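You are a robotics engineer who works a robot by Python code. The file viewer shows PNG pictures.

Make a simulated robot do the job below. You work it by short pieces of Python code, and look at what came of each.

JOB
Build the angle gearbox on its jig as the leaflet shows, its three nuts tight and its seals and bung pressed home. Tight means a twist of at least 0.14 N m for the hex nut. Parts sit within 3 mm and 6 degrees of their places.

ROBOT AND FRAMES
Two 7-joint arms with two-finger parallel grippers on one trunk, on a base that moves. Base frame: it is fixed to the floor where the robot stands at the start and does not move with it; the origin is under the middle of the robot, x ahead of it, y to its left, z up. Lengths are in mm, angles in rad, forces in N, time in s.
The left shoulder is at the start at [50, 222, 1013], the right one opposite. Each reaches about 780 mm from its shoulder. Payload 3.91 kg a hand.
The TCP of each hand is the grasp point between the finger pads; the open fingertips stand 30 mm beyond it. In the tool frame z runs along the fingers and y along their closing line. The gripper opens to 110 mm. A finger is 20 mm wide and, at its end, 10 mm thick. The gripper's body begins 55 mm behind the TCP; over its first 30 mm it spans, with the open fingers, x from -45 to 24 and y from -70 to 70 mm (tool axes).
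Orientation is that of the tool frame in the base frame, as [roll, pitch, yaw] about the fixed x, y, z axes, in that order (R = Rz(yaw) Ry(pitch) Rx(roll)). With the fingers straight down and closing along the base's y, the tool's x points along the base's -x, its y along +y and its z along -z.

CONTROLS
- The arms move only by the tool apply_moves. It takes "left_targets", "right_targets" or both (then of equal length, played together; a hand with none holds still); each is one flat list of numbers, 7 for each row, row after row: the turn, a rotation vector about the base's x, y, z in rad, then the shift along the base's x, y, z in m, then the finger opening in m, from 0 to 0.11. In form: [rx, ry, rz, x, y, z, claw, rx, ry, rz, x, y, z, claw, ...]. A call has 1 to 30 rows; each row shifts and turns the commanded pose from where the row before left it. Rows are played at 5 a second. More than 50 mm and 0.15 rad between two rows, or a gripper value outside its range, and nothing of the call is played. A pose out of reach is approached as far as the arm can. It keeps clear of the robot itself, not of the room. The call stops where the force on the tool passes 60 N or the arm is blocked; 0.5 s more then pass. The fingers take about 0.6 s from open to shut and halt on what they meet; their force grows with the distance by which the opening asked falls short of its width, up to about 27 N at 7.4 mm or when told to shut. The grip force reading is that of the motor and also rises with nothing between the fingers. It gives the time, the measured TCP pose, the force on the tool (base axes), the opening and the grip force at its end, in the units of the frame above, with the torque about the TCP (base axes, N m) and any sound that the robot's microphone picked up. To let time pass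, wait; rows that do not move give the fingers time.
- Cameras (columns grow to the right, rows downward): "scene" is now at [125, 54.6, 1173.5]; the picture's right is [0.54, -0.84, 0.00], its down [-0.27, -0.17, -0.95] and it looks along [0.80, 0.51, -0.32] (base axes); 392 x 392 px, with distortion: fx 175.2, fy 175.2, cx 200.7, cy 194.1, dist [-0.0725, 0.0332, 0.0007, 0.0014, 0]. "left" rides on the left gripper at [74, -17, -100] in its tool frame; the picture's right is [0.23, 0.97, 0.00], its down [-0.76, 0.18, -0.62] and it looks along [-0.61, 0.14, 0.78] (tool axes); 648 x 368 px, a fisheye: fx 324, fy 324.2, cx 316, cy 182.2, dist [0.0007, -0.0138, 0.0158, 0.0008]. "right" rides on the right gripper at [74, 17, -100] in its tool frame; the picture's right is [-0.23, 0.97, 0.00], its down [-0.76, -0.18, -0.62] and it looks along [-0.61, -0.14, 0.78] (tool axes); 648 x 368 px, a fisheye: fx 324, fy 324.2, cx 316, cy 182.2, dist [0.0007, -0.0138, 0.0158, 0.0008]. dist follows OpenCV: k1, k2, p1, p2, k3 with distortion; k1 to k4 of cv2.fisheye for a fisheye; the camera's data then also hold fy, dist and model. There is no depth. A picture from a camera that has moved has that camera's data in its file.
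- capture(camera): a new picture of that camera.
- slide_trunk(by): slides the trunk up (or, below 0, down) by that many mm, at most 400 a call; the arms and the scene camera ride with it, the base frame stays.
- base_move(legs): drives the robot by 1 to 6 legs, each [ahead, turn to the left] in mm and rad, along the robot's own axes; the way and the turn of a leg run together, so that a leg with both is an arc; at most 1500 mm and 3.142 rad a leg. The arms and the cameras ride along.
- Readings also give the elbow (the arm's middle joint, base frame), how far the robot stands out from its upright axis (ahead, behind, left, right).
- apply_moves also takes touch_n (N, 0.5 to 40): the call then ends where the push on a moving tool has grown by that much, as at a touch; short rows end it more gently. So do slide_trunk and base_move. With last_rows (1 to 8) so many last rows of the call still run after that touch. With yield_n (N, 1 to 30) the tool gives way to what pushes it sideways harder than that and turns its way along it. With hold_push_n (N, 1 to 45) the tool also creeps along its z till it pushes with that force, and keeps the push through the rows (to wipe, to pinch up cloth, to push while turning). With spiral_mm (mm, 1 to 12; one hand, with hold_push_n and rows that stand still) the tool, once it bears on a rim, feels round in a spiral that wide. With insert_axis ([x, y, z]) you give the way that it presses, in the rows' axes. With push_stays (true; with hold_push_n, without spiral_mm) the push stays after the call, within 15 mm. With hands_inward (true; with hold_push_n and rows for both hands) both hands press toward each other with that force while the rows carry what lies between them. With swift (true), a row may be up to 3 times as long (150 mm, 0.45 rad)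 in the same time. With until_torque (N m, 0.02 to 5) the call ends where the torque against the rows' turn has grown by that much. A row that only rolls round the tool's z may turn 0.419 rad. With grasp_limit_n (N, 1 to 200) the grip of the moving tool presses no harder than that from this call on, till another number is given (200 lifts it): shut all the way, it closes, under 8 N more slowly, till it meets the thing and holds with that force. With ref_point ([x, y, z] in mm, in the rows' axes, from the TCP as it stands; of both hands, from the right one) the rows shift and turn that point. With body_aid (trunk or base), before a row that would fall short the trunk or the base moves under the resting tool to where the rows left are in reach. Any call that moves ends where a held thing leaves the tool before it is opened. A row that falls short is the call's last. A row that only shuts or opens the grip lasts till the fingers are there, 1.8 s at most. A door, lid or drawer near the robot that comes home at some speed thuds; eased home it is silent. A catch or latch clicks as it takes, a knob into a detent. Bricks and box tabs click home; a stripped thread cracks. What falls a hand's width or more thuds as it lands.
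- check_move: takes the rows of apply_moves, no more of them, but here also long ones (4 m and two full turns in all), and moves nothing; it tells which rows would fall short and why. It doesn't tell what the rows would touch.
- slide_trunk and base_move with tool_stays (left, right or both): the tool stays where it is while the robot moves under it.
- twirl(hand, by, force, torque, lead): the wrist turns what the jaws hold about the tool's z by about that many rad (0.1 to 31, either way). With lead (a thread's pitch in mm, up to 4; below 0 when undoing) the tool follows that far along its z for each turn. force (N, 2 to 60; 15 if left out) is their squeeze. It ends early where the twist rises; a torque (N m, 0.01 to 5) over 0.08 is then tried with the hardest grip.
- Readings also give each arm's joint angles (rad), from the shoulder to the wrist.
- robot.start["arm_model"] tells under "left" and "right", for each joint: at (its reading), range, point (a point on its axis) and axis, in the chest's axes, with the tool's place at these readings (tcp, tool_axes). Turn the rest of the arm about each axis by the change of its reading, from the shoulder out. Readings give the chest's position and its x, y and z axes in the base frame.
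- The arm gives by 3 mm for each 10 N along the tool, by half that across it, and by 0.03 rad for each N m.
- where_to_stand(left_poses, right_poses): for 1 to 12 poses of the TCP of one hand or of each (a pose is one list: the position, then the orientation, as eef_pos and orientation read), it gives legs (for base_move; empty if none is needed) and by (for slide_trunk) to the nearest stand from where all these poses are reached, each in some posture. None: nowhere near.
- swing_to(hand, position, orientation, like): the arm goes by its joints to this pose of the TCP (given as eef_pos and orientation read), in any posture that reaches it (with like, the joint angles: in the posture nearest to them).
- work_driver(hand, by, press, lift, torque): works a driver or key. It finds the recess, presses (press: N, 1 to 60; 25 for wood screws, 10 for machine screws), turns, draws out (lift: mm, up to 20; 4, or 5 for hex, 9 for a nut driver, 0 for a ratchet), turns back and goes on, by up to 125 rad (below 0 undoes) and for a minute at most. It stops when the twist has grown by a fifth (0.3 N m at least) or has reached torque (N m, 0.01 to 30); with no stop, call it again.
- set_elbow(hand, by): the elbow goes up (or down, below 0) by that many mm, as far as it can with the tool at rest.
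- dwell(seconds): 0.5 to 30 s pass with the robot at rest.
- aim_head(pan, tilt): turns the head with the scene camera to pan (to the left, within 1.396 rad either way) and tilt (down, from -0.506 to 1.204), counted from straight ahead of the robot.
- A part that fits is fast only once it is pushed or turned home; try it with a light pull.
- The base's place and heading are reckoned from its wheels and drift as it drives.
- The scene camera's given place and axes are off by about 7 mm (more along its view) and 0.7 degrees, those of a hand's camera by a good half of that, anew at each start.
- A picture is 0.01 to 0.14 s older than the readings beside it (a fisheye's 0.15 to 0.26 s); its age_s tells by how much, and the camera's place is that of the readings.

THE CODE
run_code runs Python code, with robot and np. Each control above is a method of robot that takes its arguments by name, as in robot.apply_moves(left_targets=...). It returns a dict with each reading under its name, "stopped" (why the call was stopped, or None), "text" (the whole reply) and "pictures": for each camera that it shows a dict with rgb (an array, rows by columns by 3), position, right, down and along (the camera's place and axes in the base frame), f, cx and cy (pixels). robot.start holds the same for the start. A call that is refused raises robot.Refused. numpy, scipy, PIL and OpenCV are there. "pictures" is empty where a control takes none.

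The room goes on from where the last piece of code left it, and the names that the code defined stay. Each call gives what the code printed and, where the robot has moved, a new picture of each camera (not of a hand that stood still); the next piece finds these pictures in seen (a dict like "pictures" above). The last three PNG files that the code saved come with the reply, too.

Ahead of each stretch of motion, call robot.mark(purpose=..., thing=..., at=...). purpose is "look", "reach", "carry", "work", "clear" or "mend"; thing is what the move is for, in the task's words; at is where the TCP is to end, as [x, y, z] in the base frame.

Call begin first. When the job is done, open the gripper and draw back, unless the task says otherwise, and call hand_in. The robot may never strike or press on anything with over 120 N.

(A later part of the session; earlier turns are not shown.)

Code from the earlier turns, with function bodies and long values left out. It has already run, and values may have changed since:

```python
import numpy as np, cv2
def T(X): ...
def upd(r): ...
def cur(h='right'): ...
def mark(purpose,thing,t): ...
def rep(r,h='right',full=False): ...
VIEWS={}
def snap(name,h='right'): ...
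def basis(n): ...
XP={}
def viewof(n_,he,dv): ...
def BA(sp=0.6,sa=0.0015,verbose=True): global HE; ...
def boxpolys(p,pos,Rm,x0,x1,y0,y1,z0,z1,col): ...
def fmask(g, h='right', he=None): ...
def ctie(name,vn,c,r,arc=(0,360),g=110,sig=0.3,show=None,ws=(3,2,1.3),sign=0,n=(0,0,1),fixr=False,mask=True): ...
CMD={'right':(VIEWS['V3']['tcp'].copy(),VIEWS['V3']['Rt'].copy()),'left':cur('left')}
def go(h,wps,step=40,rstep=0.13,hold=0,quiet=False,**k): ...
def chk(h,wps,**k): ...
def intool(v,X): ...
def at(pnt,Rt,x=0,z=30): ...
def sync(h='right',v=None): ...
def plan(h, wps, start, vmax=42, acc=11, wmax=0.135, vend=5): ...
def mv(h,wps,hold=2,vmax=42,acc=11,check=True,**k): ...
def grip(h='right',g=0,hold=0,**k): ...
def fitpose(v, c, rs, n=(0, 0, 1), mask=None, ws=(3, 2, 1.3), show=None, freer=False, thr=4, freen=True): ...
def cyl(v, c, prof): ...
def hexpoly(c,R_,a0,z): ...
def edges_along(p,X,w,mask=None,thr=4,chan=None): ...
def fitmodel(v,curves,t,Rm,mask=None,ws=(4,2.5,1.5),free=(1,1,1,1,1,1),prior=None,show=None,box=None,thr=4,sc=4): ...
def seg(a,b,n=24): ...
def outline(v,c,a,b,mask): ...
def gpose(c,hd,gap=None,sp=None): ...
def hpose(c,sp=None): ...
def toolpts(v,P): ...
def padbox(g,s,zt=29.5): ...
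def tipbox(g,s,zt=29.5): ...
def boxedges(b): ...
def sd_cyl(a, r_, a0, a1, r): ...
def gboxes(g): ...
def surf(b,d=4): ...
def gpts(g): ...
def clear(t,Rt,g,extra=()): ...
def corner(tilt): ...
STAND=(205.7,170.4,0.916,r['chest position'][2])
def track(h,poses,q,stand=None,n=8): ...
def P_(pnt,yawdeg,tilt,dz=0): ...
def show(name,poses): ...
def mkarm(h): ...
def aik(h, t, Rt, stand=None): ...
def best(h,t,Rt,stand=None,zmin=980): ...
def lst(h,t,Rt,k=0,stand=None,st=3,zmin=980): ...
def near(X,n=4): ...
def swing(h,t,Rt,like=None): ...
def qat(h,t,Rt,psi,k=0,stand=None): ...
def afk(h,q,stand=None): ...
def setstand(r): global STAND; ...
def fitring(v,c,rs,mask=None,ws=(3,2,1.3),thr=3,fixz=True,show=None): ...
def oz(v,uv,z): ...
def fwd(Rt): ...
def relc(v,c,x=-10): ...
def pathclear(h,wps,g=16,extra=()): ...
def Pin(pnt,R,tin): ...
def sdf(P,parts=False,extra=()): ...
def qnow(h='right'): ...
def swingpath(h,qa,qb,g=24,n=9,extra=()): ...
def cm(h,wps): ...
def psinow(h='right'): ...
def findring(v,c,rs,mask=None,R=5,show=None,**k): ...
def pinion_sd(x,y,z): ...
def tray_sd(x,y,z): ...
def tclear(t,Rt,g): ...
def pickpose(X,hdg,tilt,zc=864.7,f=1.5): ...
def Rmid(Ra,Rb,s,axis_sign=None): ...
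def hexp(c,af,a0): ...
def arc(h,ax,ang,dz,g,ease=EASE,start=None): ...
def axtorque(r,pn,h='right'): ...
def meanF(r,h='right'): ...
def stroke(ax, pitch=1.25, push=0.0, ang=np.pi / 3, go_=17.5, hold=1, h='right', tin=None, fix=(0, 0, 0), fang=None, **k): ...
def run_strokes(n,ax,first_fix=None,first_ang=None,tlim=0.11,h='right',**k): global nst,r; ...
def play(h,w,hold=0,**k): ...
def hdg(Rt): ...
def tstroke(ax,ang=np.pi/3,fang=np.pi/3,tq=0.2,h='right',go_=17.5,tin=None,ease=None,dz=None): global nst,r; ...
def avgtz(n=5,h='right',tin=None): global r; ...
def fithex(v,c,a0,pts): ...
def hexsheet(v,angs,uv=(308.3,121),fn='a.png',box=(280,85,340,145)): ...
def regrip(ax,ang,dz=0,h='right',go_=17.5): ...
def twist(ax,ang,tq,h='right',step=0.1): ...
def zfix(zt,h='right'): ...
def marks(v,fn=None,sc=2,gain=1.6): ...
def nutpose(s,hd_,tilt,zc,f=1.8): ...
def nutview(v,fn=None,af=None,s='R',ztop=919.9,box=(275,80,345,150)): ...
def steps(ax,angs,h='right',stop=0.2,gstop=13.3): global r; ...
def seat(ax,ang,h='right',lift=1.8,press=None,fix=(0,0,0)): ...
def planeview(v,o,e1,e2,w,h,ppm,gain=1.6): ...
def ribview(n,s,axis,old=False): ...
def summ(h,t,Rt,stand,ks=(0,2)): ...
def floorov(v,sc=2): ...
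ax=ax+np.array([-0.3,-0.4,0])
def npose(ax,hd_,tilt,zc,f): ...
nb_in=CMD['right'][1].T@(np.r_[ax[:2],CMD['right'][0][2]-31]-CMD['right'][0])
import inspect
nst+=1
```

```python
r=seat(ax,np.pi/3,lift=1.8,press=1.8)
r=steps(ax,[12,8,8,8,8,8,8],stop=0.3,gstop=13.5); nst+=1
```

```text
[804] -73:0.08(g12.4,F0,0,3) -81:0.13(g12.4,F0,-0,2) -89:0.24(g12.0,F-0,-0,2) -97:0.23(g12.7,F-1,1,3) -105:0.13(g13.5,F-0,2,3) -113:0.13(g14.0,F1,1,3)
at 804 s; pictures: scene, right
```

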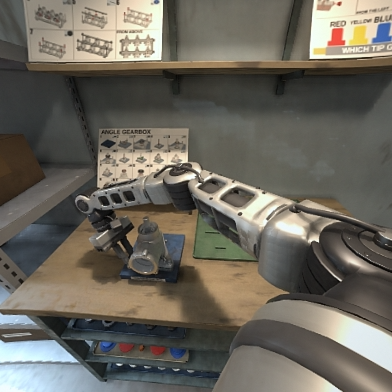

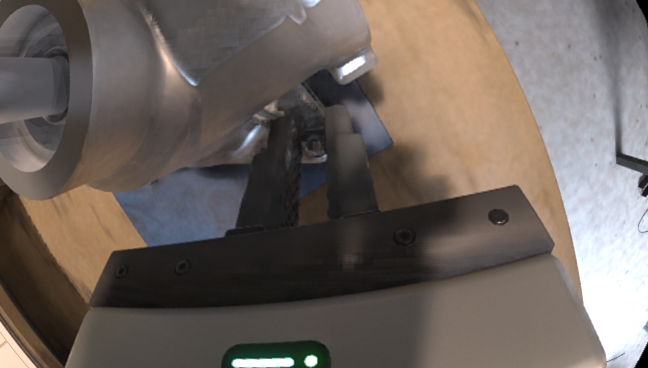

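```python
print(type(VIEWS),len(VIEWS))
for k in list(range(len(VIEWS))) if isinstance(VIEWS,list) else VIEWS:
    v=VIEWS[k]
    p=T(np.array(v['position'])); a=T(np.array(v['along']))
    print(k,v['rgb'].shape[1],np.round(p),np.round(a,2),end=' | ')
print()
print(r['text'][-1500:])
import types
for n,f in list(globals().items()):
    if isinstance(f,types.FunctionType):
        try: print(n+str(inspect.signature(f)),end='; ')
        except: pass
```

```text
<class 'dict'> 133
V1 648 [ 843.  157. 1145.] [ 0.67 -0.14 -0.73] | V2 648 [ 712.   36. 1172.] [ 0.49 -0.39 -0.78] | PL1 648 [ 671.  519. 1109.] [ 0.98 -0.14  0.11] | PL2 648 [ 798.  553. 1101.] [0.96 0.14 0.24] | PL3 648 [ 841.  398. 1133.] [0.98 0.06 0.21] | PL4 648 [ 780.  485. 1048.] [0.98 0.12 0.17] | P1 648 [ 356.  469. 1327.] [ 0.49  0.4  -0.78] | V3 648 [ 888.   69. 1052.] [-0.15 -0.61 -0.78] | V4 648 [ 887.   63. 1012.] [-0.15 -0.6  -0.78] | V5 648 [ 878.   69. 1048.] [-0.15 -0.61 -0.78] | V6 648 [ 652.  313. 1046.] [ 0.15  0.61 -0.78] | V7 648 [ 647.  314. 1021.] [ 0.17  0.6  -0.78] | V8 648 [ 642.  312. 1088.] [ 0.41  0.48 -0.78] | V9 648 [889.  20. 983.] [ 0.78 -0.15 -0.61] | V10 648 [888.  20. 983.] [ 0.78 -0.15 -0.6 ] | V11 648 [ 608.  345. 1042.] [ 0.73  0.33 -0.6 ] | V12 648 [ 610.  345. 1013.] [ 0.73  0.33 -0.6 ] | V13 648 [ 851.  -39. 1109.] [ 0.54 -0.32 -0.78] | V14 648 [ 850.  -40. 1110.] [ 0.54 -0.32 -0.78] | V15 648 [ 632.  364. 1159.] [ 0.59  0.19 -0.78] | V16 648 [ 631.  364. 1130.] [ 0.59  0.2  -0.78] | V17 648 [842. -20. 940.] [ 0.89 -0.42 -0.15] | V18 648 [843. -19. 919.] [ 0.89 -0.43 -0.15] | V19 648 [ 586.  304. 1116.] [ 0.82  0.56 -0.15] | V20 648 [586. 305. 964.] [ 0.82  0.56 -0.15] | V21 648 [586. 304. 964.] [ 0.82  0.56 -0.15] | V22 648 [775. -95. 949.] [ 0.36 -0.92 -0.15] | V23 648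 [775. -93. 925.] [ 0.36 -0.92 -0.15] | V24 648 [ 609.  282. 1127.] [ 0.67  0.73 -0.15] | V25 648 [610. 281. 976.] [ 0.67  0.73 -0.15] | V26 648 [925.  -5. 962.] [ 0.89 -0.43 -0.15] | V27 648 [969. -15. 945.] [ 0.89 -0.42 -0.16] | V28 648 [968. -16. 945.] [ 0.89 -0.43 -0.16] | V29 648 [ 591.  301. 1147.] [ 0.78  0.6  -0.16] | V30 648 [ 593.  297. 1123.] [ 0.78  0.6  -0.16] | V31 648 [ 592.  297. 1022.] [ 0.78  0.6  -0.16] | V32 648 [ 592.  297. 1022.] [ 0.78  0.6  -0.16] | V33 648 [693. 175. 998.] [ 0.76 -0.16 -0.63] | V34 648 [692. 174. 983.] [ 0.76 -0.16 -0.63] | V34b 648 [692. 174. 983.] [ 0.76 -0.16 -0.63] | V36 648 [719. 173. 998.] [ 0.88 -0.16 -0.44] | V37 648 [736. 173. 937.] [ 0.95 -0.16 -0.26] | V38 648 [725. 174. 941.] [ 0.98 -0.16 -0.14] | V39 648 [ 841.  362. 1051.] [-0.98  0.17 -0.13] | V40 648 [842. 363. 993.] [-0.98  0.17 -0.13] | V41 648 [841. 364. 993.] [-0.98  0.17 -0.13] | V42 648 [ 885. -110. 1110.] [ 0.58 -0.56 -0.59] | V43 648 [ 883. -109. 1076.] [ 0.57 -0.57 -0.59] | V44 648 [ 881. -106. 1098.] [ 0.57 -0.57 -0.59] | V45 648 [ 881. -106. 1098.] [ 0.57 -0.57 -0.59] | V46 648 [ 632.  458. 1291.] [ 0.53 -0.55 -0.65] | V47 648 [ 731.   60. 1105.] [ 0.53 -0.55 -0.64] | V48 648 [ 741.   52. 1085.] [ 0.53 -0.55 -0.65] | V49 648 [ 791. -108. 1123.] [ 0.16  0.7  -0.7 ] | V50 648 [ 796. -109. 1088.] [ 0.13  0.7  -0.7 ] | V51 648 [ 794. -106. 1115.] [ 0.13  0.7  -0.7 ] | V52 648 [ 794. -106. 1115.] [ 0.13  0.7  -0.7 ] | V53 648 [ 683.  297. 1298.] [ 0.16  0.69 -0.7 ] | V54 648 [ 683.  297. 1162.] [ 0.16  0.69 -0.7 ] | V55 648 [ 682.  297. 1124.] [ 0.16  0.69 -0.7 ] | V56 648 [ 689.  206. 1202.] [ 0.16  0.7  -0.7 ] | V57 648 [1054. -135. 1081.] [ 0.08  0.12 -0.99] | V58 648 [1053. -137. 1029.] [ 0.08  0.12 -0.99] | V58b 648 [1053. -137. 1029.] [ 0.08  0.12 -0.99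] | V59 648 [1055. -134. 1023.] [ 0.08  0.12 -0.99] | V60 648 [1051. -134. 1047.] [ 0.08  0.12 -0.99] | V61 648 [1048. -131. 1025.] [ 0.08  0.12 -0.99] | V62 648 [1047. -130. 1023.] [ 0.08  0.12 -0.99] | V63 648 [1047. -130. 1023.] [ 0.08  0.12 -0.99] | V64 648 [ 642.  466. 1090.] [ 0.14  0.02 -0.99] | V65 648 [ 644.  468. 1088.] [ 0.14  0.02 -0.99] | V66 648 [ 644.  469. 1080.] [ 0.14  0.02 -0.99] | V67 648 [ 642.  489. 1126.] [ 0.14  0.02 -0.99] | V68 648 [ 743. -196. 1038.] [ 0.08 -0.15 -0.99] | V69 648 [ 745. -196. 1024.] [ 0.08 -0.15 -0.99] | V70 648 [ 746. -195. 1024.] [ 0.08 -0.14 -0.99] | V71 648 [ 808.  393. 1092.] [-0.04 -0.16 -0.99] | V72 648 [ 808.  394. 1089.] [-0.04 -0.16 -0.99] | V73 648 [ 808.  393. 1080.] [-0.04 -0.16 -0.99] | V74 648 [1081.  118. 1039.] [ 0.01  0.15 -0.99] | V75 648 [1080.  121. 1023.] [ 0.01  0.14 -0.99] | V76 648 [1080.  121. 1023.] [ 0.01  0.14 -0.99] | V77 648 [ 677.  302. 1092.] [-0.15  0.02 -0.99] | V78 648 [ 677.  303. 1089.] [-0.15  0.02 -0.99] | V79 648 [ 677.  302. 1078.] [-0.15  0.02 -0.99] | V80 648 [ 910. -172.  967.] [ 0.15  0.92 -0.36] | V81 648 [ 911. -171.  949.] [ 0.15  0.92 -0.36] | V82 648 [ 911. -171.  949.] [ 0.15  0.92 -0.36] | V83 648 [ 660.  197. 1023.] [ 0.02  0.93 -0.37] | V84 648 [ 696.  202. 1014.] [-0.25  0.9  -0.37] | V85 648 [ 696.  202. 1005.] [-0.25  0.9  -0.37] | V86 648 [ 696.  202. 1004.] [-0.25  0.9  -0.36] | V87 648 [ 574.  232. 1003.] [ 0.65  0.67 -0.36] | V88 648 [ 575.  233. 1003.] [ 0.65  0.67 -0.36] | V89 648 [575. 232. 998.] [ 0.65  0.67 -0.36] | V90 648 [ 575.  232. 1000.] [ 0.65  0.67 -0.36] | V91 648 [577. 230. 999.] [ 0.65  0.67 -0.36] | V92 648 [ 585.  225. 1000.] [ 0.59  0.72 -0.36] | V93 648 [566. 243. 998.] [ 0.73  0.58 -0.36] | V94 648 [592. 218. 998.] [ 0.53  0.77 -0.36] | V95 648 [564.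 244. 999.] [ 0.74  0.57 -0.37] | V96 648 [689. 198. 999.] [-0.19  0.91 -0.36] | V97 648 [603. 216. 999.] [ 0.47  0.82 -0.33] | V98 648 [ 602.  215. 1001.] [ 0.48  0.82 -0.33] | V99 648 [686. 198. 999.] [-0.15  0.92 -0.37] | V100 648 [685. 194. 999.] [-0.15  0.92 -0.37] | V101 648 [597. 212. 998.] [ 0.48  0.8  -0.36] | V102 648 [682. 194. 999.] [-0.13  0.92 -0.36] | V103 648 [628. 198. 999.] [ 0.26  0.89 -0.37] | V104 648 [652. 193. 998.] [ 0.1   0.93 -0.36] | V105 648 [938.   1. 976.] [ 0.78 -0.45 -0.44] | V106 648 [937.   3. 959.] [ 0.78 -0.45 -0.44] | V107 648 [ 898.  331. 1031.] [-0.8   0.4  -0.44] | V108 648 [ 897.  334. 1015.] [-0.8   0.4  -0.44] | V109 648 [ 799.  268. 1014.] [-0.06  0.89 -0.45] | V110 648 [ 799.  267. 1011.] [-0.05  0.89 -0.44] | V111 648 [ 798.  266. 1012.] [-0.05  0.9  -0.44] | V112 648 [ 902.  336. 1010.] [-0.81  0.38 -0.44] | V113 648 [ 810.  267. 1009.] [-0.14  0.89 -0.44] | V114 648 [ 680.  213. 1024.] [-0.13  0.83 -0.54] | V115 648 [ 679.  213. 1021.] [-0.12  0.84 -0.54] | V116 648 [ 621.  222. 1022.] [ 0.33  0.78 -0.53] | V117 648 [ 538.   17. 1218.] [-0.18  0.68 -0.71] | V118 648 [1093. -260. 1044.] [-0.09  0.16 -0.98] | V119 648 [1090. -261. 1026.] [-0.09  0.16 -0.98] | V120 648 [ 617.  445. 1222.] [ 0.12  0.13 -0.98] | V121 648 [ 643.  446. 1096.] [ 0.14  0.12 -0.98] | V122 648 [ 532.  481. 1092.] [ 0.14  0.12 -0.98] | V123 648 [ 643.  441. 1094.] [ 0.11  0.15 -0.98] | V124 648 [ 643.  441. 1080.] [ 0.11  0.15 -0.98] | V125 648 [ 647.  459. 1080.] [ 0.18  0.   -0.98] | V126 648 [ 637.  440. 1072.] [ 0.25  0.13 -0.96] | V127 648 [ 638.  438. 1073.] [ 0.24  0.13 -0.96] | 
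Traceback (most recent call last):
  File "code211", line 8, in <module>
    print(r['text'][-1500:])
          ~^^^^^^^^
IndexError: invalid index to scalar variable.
at 804 s; pictures: none, as the robot has not moved
```

```python
import types
from PIL import Image
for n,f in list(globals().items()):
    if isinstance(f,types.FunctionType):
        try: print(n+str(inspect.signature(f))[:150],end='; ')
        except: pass
ims=[VIEWS[k]['rgb'] for k in ('PL2','PL3','PL4')]
for i,im in enumerate(ims):
    Image.fromarray(im).resize((1296,736),Image.LANCZOS).save(f'l{i}.png')
```

```text
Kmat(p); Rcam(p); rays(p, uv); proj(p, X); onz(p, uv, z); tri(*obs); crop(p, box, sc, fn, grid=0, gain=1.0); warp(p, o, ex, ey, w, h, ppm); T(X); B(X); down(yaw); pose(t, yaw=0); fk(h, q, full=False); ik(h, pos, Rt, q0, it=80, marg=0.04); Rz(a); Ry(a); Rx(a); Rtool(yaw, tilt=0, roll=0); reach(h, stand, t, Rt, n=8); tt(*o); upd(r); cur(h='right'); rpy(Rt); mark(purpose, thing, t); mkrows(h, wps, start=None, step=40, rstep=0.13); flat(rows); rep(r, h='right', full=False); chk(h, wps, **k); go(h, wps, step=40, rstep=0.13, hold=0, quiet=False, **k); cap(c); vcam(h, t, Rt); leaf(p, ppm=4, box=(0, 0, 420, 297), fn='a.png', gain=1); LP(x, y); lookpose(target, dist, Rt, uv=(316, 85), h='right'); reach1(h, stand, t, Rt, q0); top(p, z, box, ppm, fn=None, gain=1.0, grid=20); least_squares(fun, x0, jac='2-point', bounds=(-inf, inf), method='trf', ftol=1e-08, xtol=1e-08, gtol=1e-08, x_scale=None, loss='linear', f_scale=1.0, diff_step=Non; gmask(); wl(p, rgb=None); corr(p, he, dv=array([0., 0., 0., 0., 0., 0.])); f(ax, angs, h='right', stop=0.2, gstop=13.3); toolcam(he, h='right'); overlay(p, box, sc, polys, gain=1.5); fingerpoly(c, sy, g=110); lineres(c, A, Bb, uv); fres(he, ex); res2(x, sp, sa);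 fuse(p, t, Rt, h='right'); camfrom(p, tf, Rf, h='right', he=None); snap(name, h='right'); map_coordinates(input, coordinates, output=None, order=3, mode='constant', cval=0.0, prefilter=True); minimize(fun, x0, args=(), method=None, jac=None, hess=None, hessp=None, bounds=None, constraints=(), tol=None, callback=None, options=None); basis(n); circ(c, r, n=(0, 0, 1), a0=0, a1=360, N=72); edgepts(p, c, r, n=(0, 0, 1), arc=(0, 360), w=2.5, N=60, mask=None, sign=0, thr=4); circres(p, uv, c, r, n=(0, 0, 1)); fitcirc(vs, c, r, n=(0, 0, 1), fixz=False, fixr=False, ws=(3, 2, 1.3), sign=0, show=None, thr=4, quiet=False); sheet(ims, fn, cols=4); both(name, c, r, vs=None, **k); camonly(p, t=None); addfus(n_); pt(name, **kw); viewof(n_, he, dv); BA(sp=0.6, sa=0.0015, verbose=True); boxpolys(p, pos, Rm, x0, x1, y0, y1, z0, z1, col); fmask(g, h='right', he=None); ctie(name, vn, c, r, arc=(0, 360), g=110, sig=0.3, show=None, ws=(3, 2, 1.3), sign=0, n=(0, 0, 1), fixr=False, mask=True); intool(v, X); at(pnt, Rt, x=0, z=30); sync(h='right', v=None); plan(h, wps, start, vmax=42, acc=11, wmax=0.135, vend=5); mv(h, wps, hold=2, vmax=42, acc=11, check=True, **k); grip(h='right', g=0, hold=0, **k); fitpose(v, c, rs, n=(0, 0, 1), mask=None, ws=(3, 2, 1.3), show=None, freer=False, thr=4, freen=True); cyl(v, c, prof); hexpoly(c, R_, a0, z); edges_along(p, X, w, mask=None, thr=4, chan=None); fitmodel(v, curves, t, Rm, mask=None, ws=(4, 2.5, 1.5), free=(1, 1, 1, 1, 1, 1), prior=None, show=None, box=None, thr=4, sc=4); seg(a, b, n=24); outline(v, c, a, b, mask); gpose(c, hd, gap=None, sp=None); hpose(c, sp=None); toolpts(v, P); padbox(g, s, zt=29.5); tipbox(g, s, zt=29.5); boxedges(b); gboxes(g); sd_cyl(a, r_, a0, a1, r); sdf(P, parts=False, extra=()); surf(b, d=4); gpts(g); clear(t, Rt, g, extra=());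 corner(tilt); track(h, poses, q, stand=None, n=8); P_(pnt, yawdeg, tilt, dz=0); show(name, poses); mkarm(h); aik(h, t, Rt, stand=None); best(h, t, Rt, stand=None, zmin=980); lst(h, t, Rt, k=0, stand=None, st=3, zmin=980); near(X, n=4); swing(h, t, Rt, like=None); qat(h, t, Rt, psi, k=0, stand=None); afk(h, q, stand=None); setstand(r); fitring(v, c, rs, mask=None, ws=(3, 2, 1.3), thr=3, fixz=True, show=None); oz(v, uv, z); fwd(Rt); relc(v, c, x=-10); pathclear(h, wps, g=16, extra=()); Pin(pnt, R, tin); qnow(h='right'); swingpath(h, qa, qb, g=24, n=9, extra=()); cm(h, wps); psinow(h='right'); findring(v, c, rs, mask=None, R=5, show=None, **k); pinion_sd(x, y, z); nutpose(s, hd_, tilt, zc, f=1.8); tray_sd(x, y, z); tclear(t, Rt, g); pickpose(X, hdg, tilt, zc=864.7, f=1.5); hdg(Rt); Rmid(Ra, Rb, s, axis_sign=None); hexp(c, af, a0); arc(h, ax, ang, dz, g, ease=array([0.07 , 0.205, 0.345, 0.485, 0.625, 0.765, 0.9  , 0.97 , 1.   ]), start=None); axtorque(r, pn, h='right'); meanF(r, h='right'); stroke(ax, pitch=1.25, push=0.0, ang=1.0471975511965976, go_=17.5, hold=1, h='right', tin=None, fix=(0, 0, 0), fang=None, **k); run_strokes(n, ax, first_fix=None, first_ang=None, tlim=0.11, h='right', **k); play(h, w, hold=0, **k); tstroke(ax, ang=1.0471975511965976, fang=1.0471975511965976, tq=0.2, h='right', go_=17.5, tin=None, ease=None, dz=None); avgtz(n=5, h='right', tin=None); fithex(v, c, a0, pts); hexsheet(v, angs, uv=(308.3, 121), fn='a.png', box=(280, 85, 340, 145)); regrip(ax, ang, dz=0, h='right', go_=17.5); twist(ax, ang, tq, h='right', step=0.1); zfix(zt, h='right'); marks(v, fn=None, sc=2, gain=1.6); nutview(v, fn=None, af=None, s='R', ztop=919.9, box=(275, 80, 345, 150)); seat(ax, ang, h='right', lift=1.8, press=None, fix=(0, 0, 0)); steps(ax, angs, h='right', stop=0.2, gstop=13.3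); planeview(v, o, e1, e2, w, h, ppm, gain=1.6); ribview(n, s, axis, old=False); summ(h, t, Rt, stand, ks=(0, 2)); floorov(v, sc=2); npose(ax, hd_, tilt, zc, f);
at 804 s; pictures: l0.png, l1.png, l2.png
```

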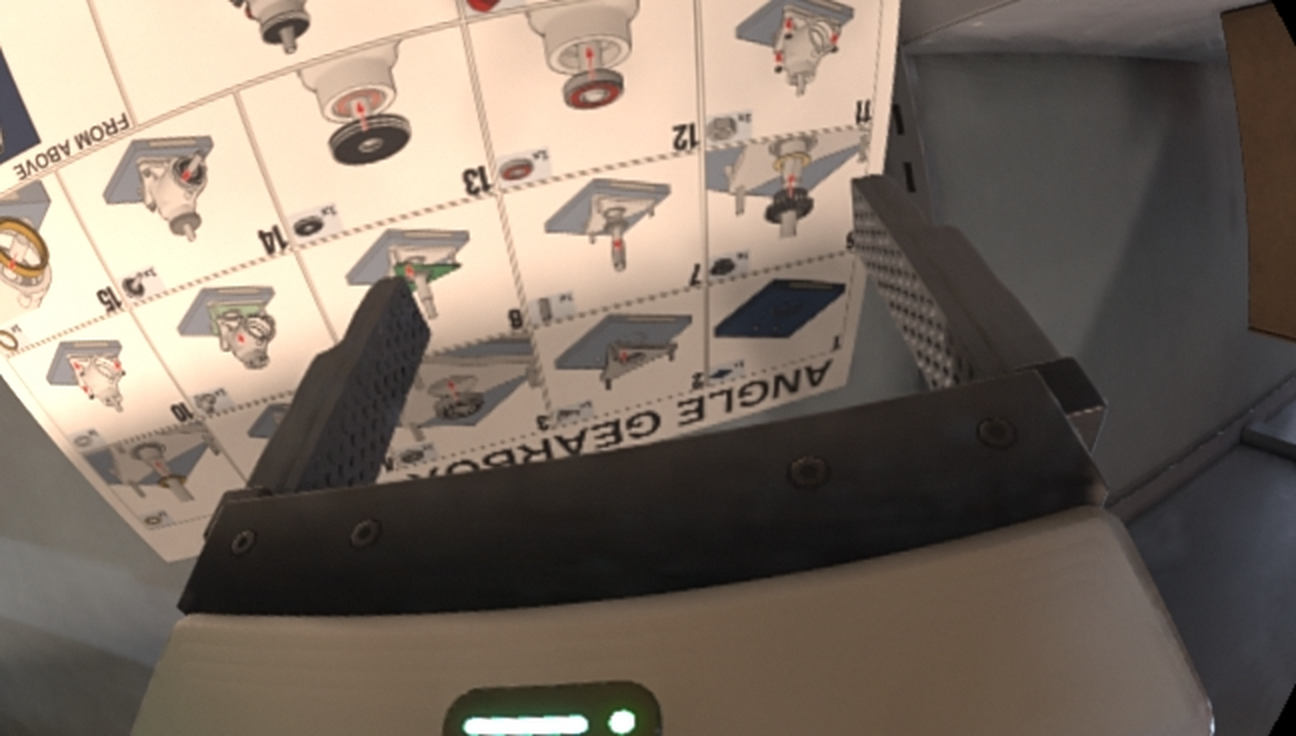

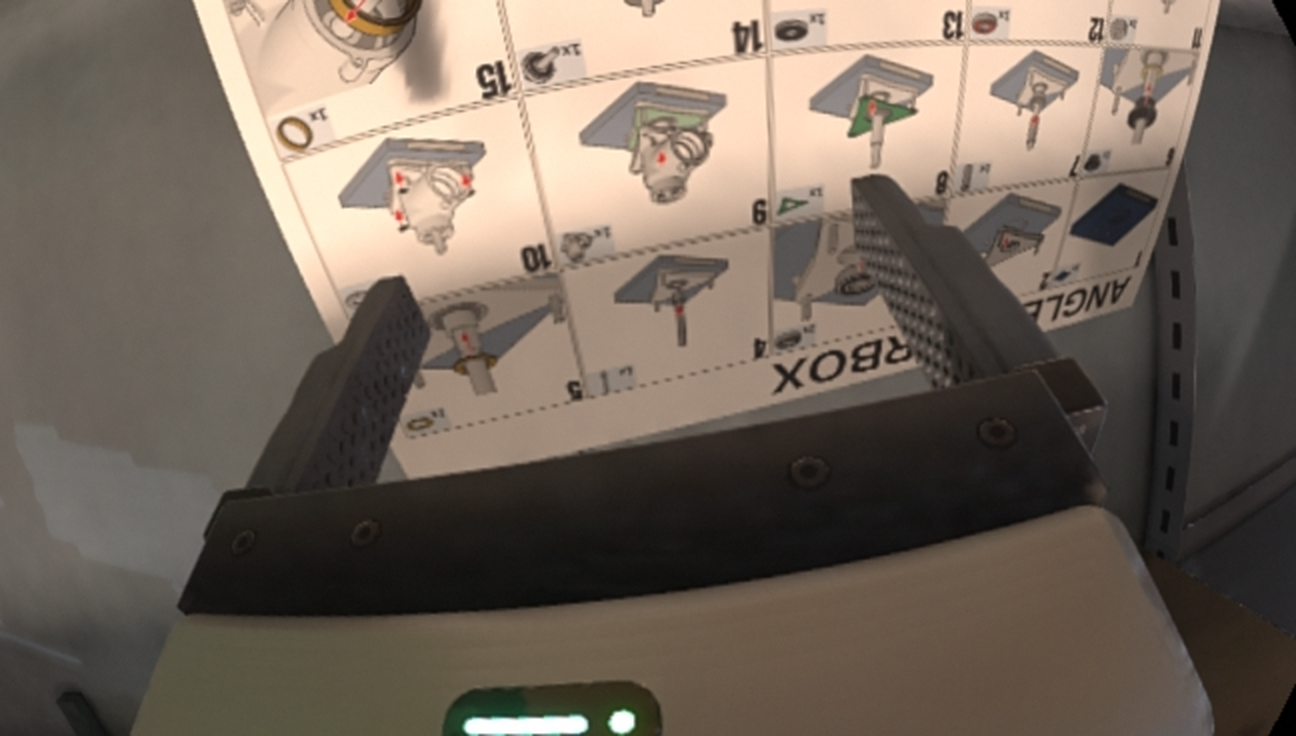

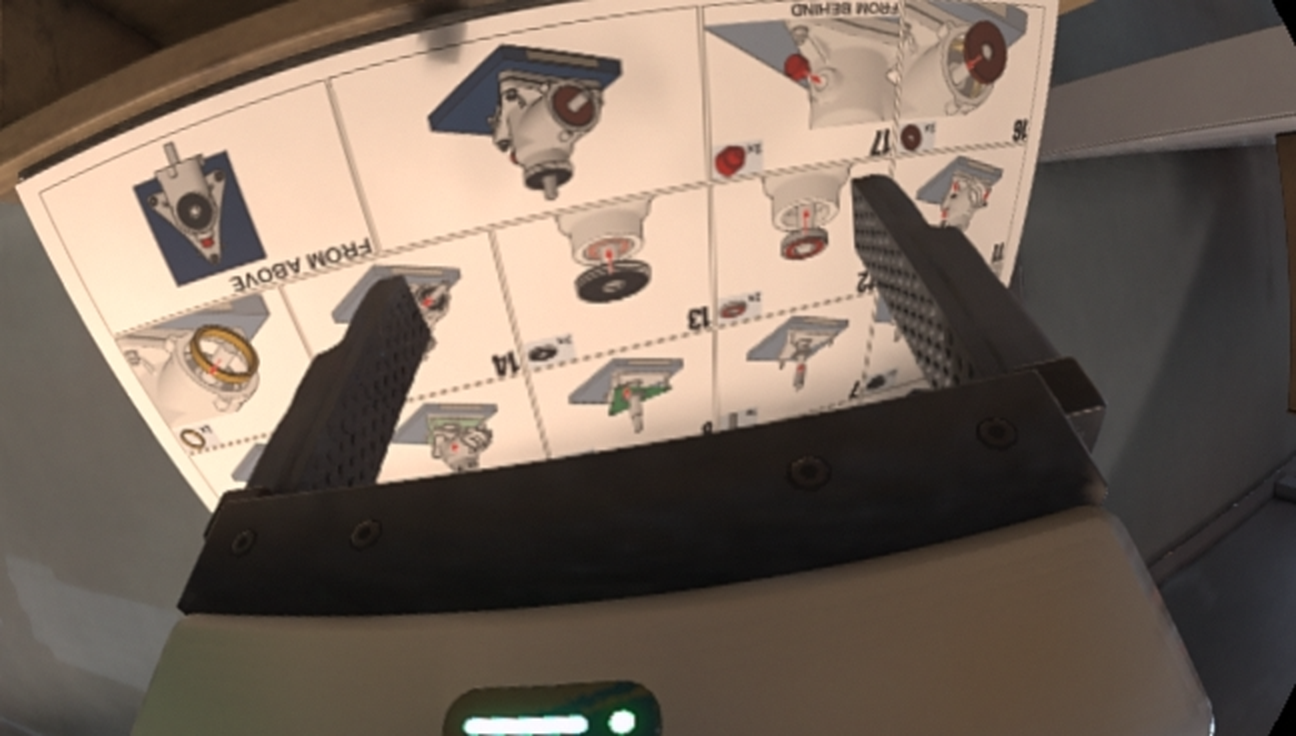

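```python
def zoom(k,box,sc,rot=True,gain=1.0):
    v=VIEWS[k] if isinstance(k,str) else k
    im=Image.fromarray(np.clip(v['rgb'].astype(float)*gain,0,255).astype(np.uint8)).crop(box)
    im=im.resize((im.width*sc,im.height*sc),Image.BICUBIC)
    return im.rotate(180) if rot else im
def hcat(ims,fn):
    W=sum(i.width for i in ims); H=max(i.height for i in ims)
    o=Image.new('RGB',(W,H)); x=0
    for i in ims: o.paste(i,(x,0)); x+=i.width
    o.save(fn)
hcat([zoom('PL4',(205,15,320,105),7),zoom('PL4',(55,65,140,150),7)],'a.png')
hcat([zoom('PL2',(140,15,220,90),7),zoom('PL2',(255,0,330,65),7)],'b.png')
hcat([zoom('PL4',(350,0,520,95),6),zoom('PL4',(70,145,150,225),6)],'c.png')
```

```text
at 804 s; pictures: a.png, b.png, c.png
```

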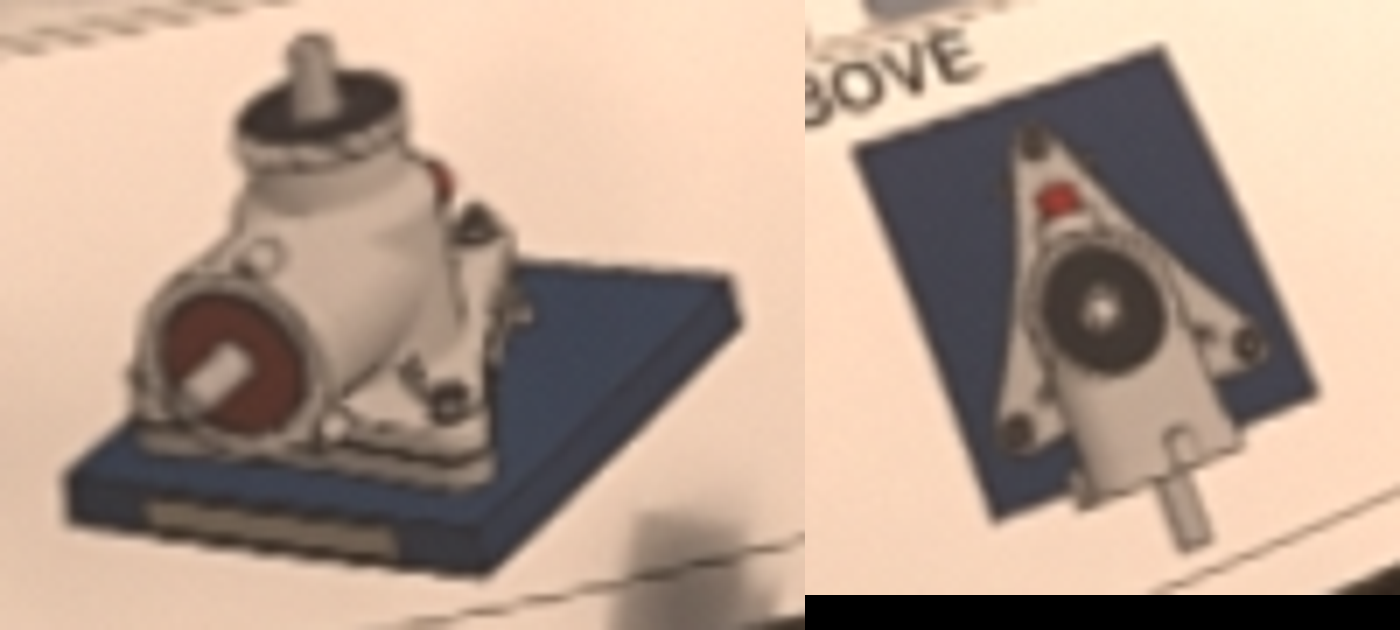

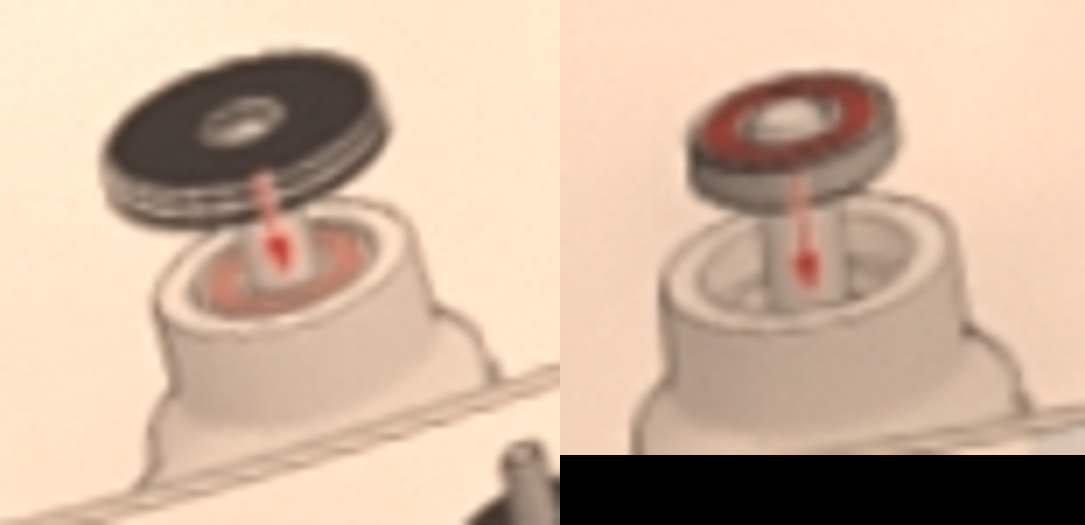

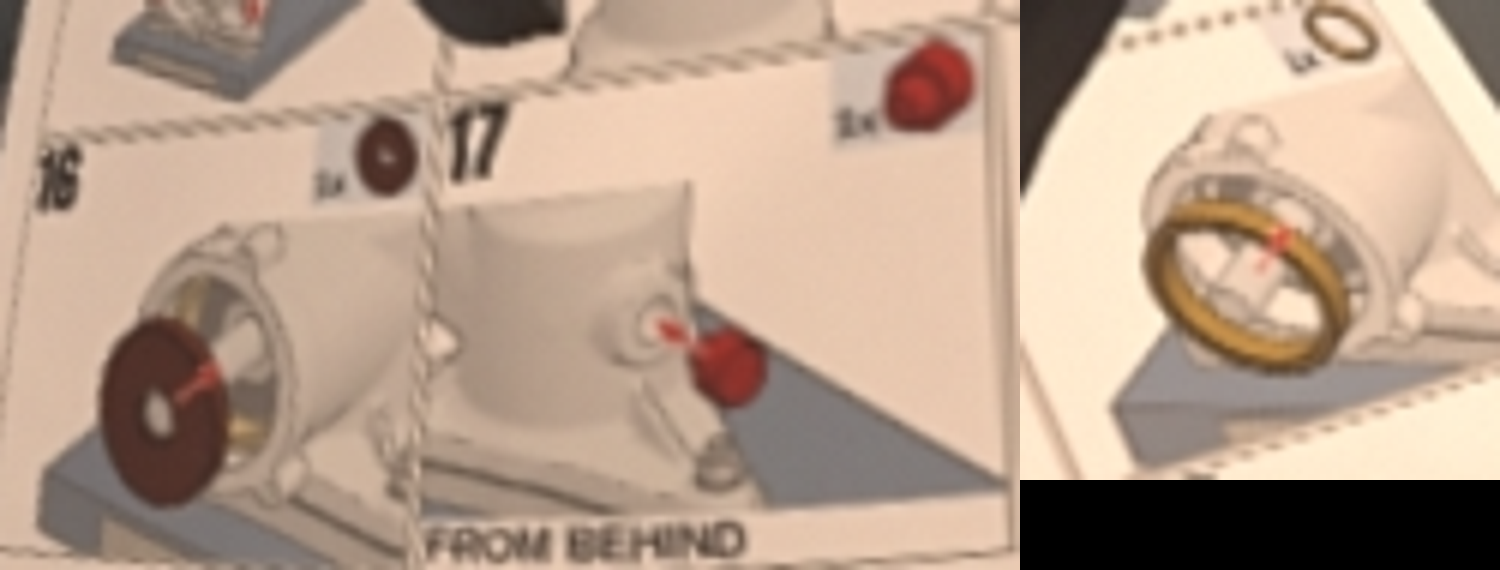

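```python
print(STAND); print(cur('right')); print(CMD['right']); print(qnow())
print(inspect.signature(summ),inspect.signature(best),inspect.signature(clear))
for n in ('S','ST','LAST','last','state'):
    if n in globals(): print(n,type(globals()[n]))
import dis
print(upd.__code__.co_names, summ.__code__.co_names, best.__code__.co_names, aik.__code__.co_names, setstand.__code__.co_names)
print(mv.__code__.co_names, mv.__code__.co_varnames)
print(XP)
```

```text
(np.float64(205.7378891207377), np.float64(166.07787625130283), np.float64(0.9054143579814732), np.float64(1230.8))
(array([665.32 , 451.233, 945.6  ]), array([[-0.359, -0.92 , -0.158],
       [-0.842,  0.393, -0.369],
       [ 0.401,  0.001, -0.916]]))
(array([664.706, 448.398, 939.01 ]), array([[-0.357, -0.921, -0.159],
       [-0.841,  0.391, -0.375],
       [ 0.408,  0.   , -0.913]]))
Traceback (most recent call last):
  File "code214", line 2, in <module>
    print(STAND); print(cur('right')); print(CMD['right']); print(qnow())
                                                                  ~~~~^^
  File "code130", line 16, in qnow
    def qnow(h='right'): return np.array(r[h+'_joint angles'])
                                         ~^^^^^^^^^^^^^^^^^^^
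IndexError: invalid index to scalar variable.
at 804 s; pictures: none, as the robot has not moved
```

```python
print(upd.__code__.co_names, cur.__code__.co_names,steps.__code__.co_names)
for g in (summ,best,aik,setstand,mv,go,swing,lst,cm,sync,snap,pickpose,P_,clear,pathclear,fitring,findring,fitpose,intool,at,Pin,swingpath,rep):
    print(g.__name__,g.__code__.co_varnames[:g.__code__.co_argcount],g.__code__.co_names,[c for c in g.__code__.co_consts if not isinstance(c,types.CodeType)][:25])
print(XP)
```

```text
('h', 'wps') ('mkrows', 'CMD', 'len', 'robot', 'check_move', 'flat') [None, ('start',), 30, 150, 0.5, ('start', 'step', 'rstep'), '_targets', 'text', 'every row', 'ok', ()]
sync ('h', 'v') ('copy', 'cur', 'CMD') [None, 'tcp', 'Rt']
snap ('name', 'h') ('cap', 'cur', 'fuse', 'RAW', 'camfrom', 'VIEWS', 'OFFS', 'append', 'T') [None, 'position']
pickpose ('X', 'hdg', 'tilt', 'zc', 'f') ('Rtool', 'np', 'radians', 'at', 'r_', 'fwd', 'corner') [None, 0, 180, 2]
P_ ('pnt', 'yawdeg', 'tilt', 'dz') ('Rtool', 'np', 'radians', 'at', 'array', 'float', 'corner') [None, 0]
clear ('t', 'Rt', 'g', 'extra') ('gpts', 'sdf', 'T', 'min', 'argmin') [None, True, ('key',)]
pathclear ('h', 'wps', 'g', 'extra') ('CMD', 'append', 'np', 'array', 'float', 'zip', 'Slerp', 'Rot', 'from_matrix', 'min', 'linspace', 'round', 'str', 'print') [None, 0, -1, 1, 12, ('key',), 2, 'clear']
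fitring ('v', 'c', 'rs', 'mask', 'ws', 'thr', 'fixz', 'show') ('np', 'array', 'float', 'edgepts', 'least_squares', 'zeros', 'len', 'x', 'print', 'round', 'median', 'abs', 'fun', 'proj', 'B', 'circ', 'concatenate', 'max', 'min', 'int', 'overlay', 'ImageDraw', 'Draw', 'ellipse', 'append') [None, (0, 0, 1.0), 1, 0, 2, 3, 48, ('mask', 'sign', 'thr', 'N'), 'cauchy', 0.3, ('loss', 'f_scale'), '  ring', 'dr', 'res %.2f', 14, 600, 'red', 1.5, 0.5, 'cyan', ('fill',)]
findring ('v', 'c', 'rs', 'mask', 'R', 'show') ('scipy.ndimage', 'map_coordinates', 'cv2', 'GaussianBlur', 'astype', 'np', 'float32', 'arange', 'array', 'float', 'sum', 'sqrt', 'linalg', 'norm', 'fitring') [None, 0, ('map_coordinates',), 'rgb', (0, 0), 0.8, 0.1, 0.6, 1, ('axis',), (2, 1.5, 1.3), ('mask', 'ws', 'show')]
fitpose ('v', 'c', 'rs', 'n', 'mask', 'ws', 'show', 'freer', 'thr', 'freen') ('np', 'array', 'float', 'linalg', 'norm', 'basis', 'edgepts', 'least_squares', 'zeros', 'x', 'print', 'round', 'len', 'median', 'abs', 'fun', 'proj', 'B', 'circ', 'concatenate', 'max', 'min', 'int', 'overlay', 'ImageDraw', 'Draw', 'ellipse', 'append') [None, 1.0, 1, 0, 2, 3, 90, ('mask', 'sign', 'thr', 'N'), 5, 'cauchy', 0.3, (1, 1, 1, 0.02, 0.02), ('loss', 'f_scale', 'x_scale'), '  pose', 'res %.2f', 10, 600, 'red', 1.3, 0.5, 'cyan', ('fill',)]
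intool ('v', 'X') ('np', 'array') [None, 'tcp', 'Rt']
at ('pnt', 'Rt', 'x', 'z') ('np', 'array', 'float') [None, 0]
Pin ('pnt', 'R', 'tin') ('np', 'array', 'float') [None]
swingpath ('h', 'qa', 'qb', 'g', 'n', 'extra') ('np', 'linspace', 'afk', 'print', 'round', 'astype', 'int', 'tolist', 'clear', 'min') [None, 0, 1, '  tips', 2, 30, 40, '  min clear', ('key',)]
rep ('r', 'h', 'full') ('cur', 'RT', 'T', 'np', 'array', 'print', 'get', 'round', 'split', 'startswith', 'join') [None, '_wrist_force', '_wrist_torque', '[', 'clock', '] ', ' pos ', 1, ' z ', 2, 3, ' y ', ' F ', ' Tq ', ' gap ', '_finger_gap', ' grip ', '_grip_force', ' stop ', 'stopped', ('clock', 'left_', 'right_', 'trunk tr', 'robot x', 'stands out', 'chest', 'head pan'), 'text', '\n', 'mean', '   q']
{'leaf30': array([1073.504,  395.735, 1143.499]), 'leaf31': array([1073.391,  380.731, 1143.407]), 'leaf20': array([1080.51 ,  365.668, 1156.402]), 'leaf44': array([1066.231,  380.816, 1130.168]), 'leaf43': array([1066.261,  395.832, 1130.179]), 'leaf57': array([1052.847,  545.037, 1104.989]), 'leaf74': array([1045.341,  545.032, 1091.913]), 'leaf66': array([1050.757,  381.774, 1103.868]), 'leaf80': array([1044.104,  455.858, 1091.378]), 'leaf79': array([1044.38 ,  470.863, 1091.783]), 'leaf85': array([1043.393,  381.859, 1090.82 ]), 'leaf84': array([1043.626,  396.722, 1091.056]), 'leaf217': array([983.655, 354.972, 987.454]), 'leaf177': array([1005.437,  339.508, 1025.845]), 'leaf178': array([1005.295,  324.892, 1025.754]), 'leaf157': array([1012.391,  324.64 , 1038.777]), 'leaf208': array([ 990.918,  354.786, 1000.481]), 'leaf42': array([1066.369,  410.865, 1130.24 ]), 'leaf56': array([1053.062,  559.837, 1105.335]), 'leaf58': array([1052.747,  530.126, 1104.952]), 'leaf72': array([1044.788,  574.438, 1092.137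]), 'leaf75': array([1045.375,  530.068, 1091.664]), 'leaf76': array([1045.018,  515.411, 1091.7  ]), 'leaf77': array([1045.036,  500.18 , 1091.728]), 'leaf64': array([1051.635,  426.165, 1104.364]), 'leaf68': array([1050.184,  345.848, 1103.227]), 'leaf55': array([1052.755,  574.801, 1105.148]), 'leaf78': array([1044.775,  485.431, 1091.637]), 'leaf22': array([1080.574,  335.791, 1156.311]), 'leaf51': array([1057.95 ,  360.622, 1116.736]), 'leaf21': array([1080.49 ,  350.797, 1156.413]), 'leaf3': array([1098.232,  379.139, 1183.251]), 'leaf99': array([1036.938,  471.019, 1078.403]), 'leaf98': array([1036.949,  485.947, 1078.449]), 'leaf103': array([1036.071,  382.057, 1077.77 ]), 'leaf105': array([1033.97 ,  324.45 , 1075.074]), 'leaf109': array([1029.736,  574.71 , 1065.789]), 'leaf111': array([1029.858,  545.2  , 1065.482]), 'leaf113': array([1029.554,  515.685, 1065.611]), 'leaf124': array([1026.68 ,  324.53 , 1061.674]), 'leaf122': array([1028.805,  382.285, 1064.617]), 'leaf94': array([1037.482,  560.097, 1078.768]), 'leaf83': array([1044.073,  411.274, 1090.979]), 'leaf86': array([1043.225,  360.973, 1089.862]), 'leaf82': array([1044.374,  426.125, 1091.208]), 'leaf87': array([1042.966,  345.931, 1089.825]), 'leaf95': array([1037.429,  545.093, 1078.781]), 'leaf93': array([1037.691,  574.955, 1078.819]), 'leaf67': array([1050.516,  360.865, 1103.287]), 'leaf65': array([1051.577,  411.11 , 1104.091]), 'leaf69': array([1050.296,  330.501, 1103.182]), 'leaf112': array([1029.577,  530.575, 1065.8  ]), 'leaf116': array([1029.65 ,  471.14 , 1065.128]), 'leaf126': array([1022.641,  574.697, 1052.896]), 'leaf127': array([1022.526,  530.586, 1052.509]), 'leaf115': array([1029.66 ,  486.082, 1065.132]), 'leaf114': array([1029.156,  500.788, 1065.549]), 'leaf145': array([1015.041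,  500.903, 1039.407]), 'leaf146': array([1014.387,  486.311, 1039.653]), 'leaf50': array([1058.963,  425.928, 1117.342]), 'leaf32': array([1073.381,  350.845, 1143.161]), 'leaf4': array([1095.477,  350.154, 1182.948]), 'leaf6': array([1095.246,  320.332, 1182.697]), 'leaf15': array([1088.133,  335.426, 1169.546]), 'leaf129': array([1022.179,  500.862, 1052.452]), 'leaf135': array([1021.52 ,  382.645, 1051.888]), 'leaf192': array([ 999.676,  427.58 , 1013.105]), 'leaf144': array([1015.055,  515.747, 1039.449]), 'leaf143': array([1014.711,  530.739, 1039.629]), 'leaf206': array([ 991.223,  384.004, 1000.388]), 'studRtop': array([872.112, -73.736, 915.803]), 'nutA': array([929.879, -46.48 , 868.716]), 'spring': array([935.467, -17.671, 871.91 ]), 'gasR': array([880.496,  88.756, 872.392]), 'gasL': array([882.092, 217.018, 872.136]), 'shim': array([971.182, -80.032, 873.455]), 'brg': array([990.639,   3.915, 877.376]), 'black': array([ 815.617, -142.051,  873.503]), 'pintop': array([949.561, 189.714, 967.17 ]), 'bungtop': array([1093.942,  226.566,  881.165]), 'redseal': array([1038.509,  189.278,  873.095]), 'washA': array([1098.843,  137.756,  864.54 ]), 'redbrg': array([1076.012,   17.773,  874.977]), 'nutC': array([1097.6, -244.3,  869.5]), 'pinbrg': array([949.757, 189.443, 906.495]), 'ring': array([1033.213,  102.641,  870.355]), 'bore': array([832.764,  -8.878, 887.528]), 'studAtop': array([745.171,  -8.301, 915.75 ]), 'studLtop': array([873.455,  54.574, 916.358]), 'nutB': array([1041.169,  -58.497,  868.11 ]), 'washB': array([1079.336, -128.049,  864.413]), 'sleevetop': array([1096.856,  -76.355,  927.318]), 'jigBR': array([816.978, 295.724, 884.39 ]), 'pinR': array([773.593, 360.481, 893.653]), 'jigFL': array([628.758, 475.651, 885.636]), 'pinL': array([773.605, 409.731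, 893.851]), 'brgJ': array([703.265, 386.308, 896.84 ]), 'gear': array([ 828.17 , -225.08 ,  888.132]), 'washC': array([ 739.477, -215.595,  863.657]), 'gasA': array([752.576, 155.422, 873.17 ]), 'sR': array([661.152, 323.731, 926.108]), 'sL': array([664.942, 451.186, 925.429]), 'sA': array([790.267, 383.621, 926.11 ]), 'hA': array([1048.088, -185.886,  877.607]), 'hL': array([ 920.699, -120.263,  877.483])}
at 804 s; pictures: none, as the robot has not moved
```

```python
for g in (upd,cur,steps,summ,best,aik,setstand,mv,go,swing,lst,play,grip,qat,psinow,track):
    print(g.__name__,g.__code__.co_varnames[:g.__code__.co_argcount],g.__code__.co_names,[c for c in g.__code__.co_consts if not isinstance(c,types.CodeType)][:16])
r=robot.capture(camera='scene'); print(r['text'])
```

```text
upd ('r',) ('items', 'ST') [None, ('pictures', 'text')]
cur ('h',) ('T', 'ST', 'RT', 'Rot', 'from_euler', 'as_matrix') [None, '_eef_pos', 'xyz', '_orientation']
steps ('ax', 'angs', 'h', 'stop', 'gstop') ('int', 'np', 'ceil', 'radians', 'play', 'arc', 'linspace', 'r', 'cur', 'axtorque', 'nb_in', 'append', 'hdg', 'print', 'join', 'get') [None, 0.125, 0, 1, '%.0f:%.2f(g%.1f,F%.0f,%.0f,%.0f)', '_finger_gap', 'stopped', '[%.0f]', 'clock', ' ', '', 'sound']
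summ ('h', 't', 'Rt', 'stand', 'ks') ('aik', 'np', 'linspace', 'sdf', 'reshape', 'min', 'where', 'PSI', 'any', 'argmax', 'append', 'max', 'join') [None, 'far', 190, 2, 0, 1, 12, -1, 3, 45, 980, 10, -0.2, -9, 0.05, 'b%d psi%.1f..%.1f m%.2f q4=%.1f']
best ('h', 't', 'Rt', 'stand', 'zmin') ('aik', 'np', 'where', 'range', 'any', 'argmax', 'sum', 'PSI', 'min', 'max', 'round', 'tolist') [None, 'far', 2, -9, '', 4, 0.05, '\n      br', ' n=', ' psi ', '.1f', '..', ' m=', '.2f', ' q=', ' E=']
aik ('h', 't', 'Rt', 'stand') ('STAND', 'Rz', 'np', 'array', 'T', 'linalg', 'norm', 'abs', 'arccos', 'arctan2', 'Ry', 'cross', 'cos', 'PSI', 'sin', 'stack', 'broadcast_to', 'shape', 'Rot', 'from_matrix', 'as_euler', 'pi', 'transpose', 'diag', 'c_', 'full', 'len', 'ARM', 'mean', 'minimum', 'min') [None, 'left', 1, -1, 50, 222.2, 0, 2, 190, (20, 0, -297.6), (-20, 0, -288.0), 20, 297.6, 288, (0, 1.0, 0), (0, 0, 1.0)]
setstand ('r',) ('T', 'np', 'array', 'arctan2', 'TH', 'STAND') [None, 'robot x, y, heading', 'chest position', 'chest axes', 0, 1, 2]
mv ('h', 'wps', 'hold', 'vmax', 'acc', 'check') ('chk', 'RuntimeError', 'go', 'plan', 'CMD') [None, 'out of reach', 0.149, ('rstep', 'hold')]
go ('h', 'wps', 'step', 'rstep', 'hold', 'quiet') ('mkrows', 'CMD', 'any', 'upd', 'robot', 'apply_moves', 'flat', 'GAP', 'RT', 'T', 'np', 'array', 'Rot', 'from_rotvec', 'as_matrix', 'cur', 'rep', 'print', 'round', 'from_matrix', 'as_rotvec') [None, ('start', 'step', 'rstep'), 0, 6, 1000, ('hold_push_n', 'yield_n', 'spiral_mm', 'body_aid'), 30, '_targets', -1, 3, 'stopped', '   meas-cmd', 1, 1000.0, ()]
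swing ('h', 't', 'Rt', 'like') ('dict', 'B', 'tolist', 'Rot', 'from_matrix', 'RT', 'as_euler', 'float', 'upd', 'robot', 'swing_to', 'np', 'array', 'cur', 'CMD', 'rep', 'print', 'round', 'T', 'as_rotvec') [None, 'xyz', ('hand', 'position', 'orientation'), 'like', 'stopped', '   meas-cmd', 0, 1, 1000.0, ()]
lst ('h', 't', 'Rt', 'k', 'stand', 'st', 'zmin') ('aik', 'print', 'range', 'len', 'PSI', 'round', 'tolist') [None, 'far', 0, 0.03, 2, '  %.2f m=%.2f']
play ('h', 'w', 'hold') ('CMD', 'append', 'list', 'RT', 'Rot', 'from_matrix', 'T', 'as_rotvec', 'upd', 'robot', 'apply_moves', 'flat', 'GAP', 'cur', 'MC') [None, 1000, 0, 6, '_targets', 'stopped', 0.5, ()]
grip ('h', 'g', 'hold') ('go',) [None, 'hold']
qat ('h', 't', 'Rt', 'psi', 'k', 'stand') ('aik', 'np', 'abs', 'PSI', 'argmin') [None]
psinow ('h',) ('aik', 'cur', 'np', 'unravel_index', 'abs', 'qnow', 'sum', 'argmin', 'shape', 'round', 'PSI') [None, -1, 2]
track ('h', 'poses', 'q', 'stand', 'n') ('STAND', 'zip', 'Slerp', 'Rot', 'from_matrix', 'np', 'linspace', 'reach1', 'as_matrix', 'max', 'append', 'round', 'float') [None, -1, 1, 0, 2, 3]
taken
at 804 s; pictures: none, as the robot has not moved
```

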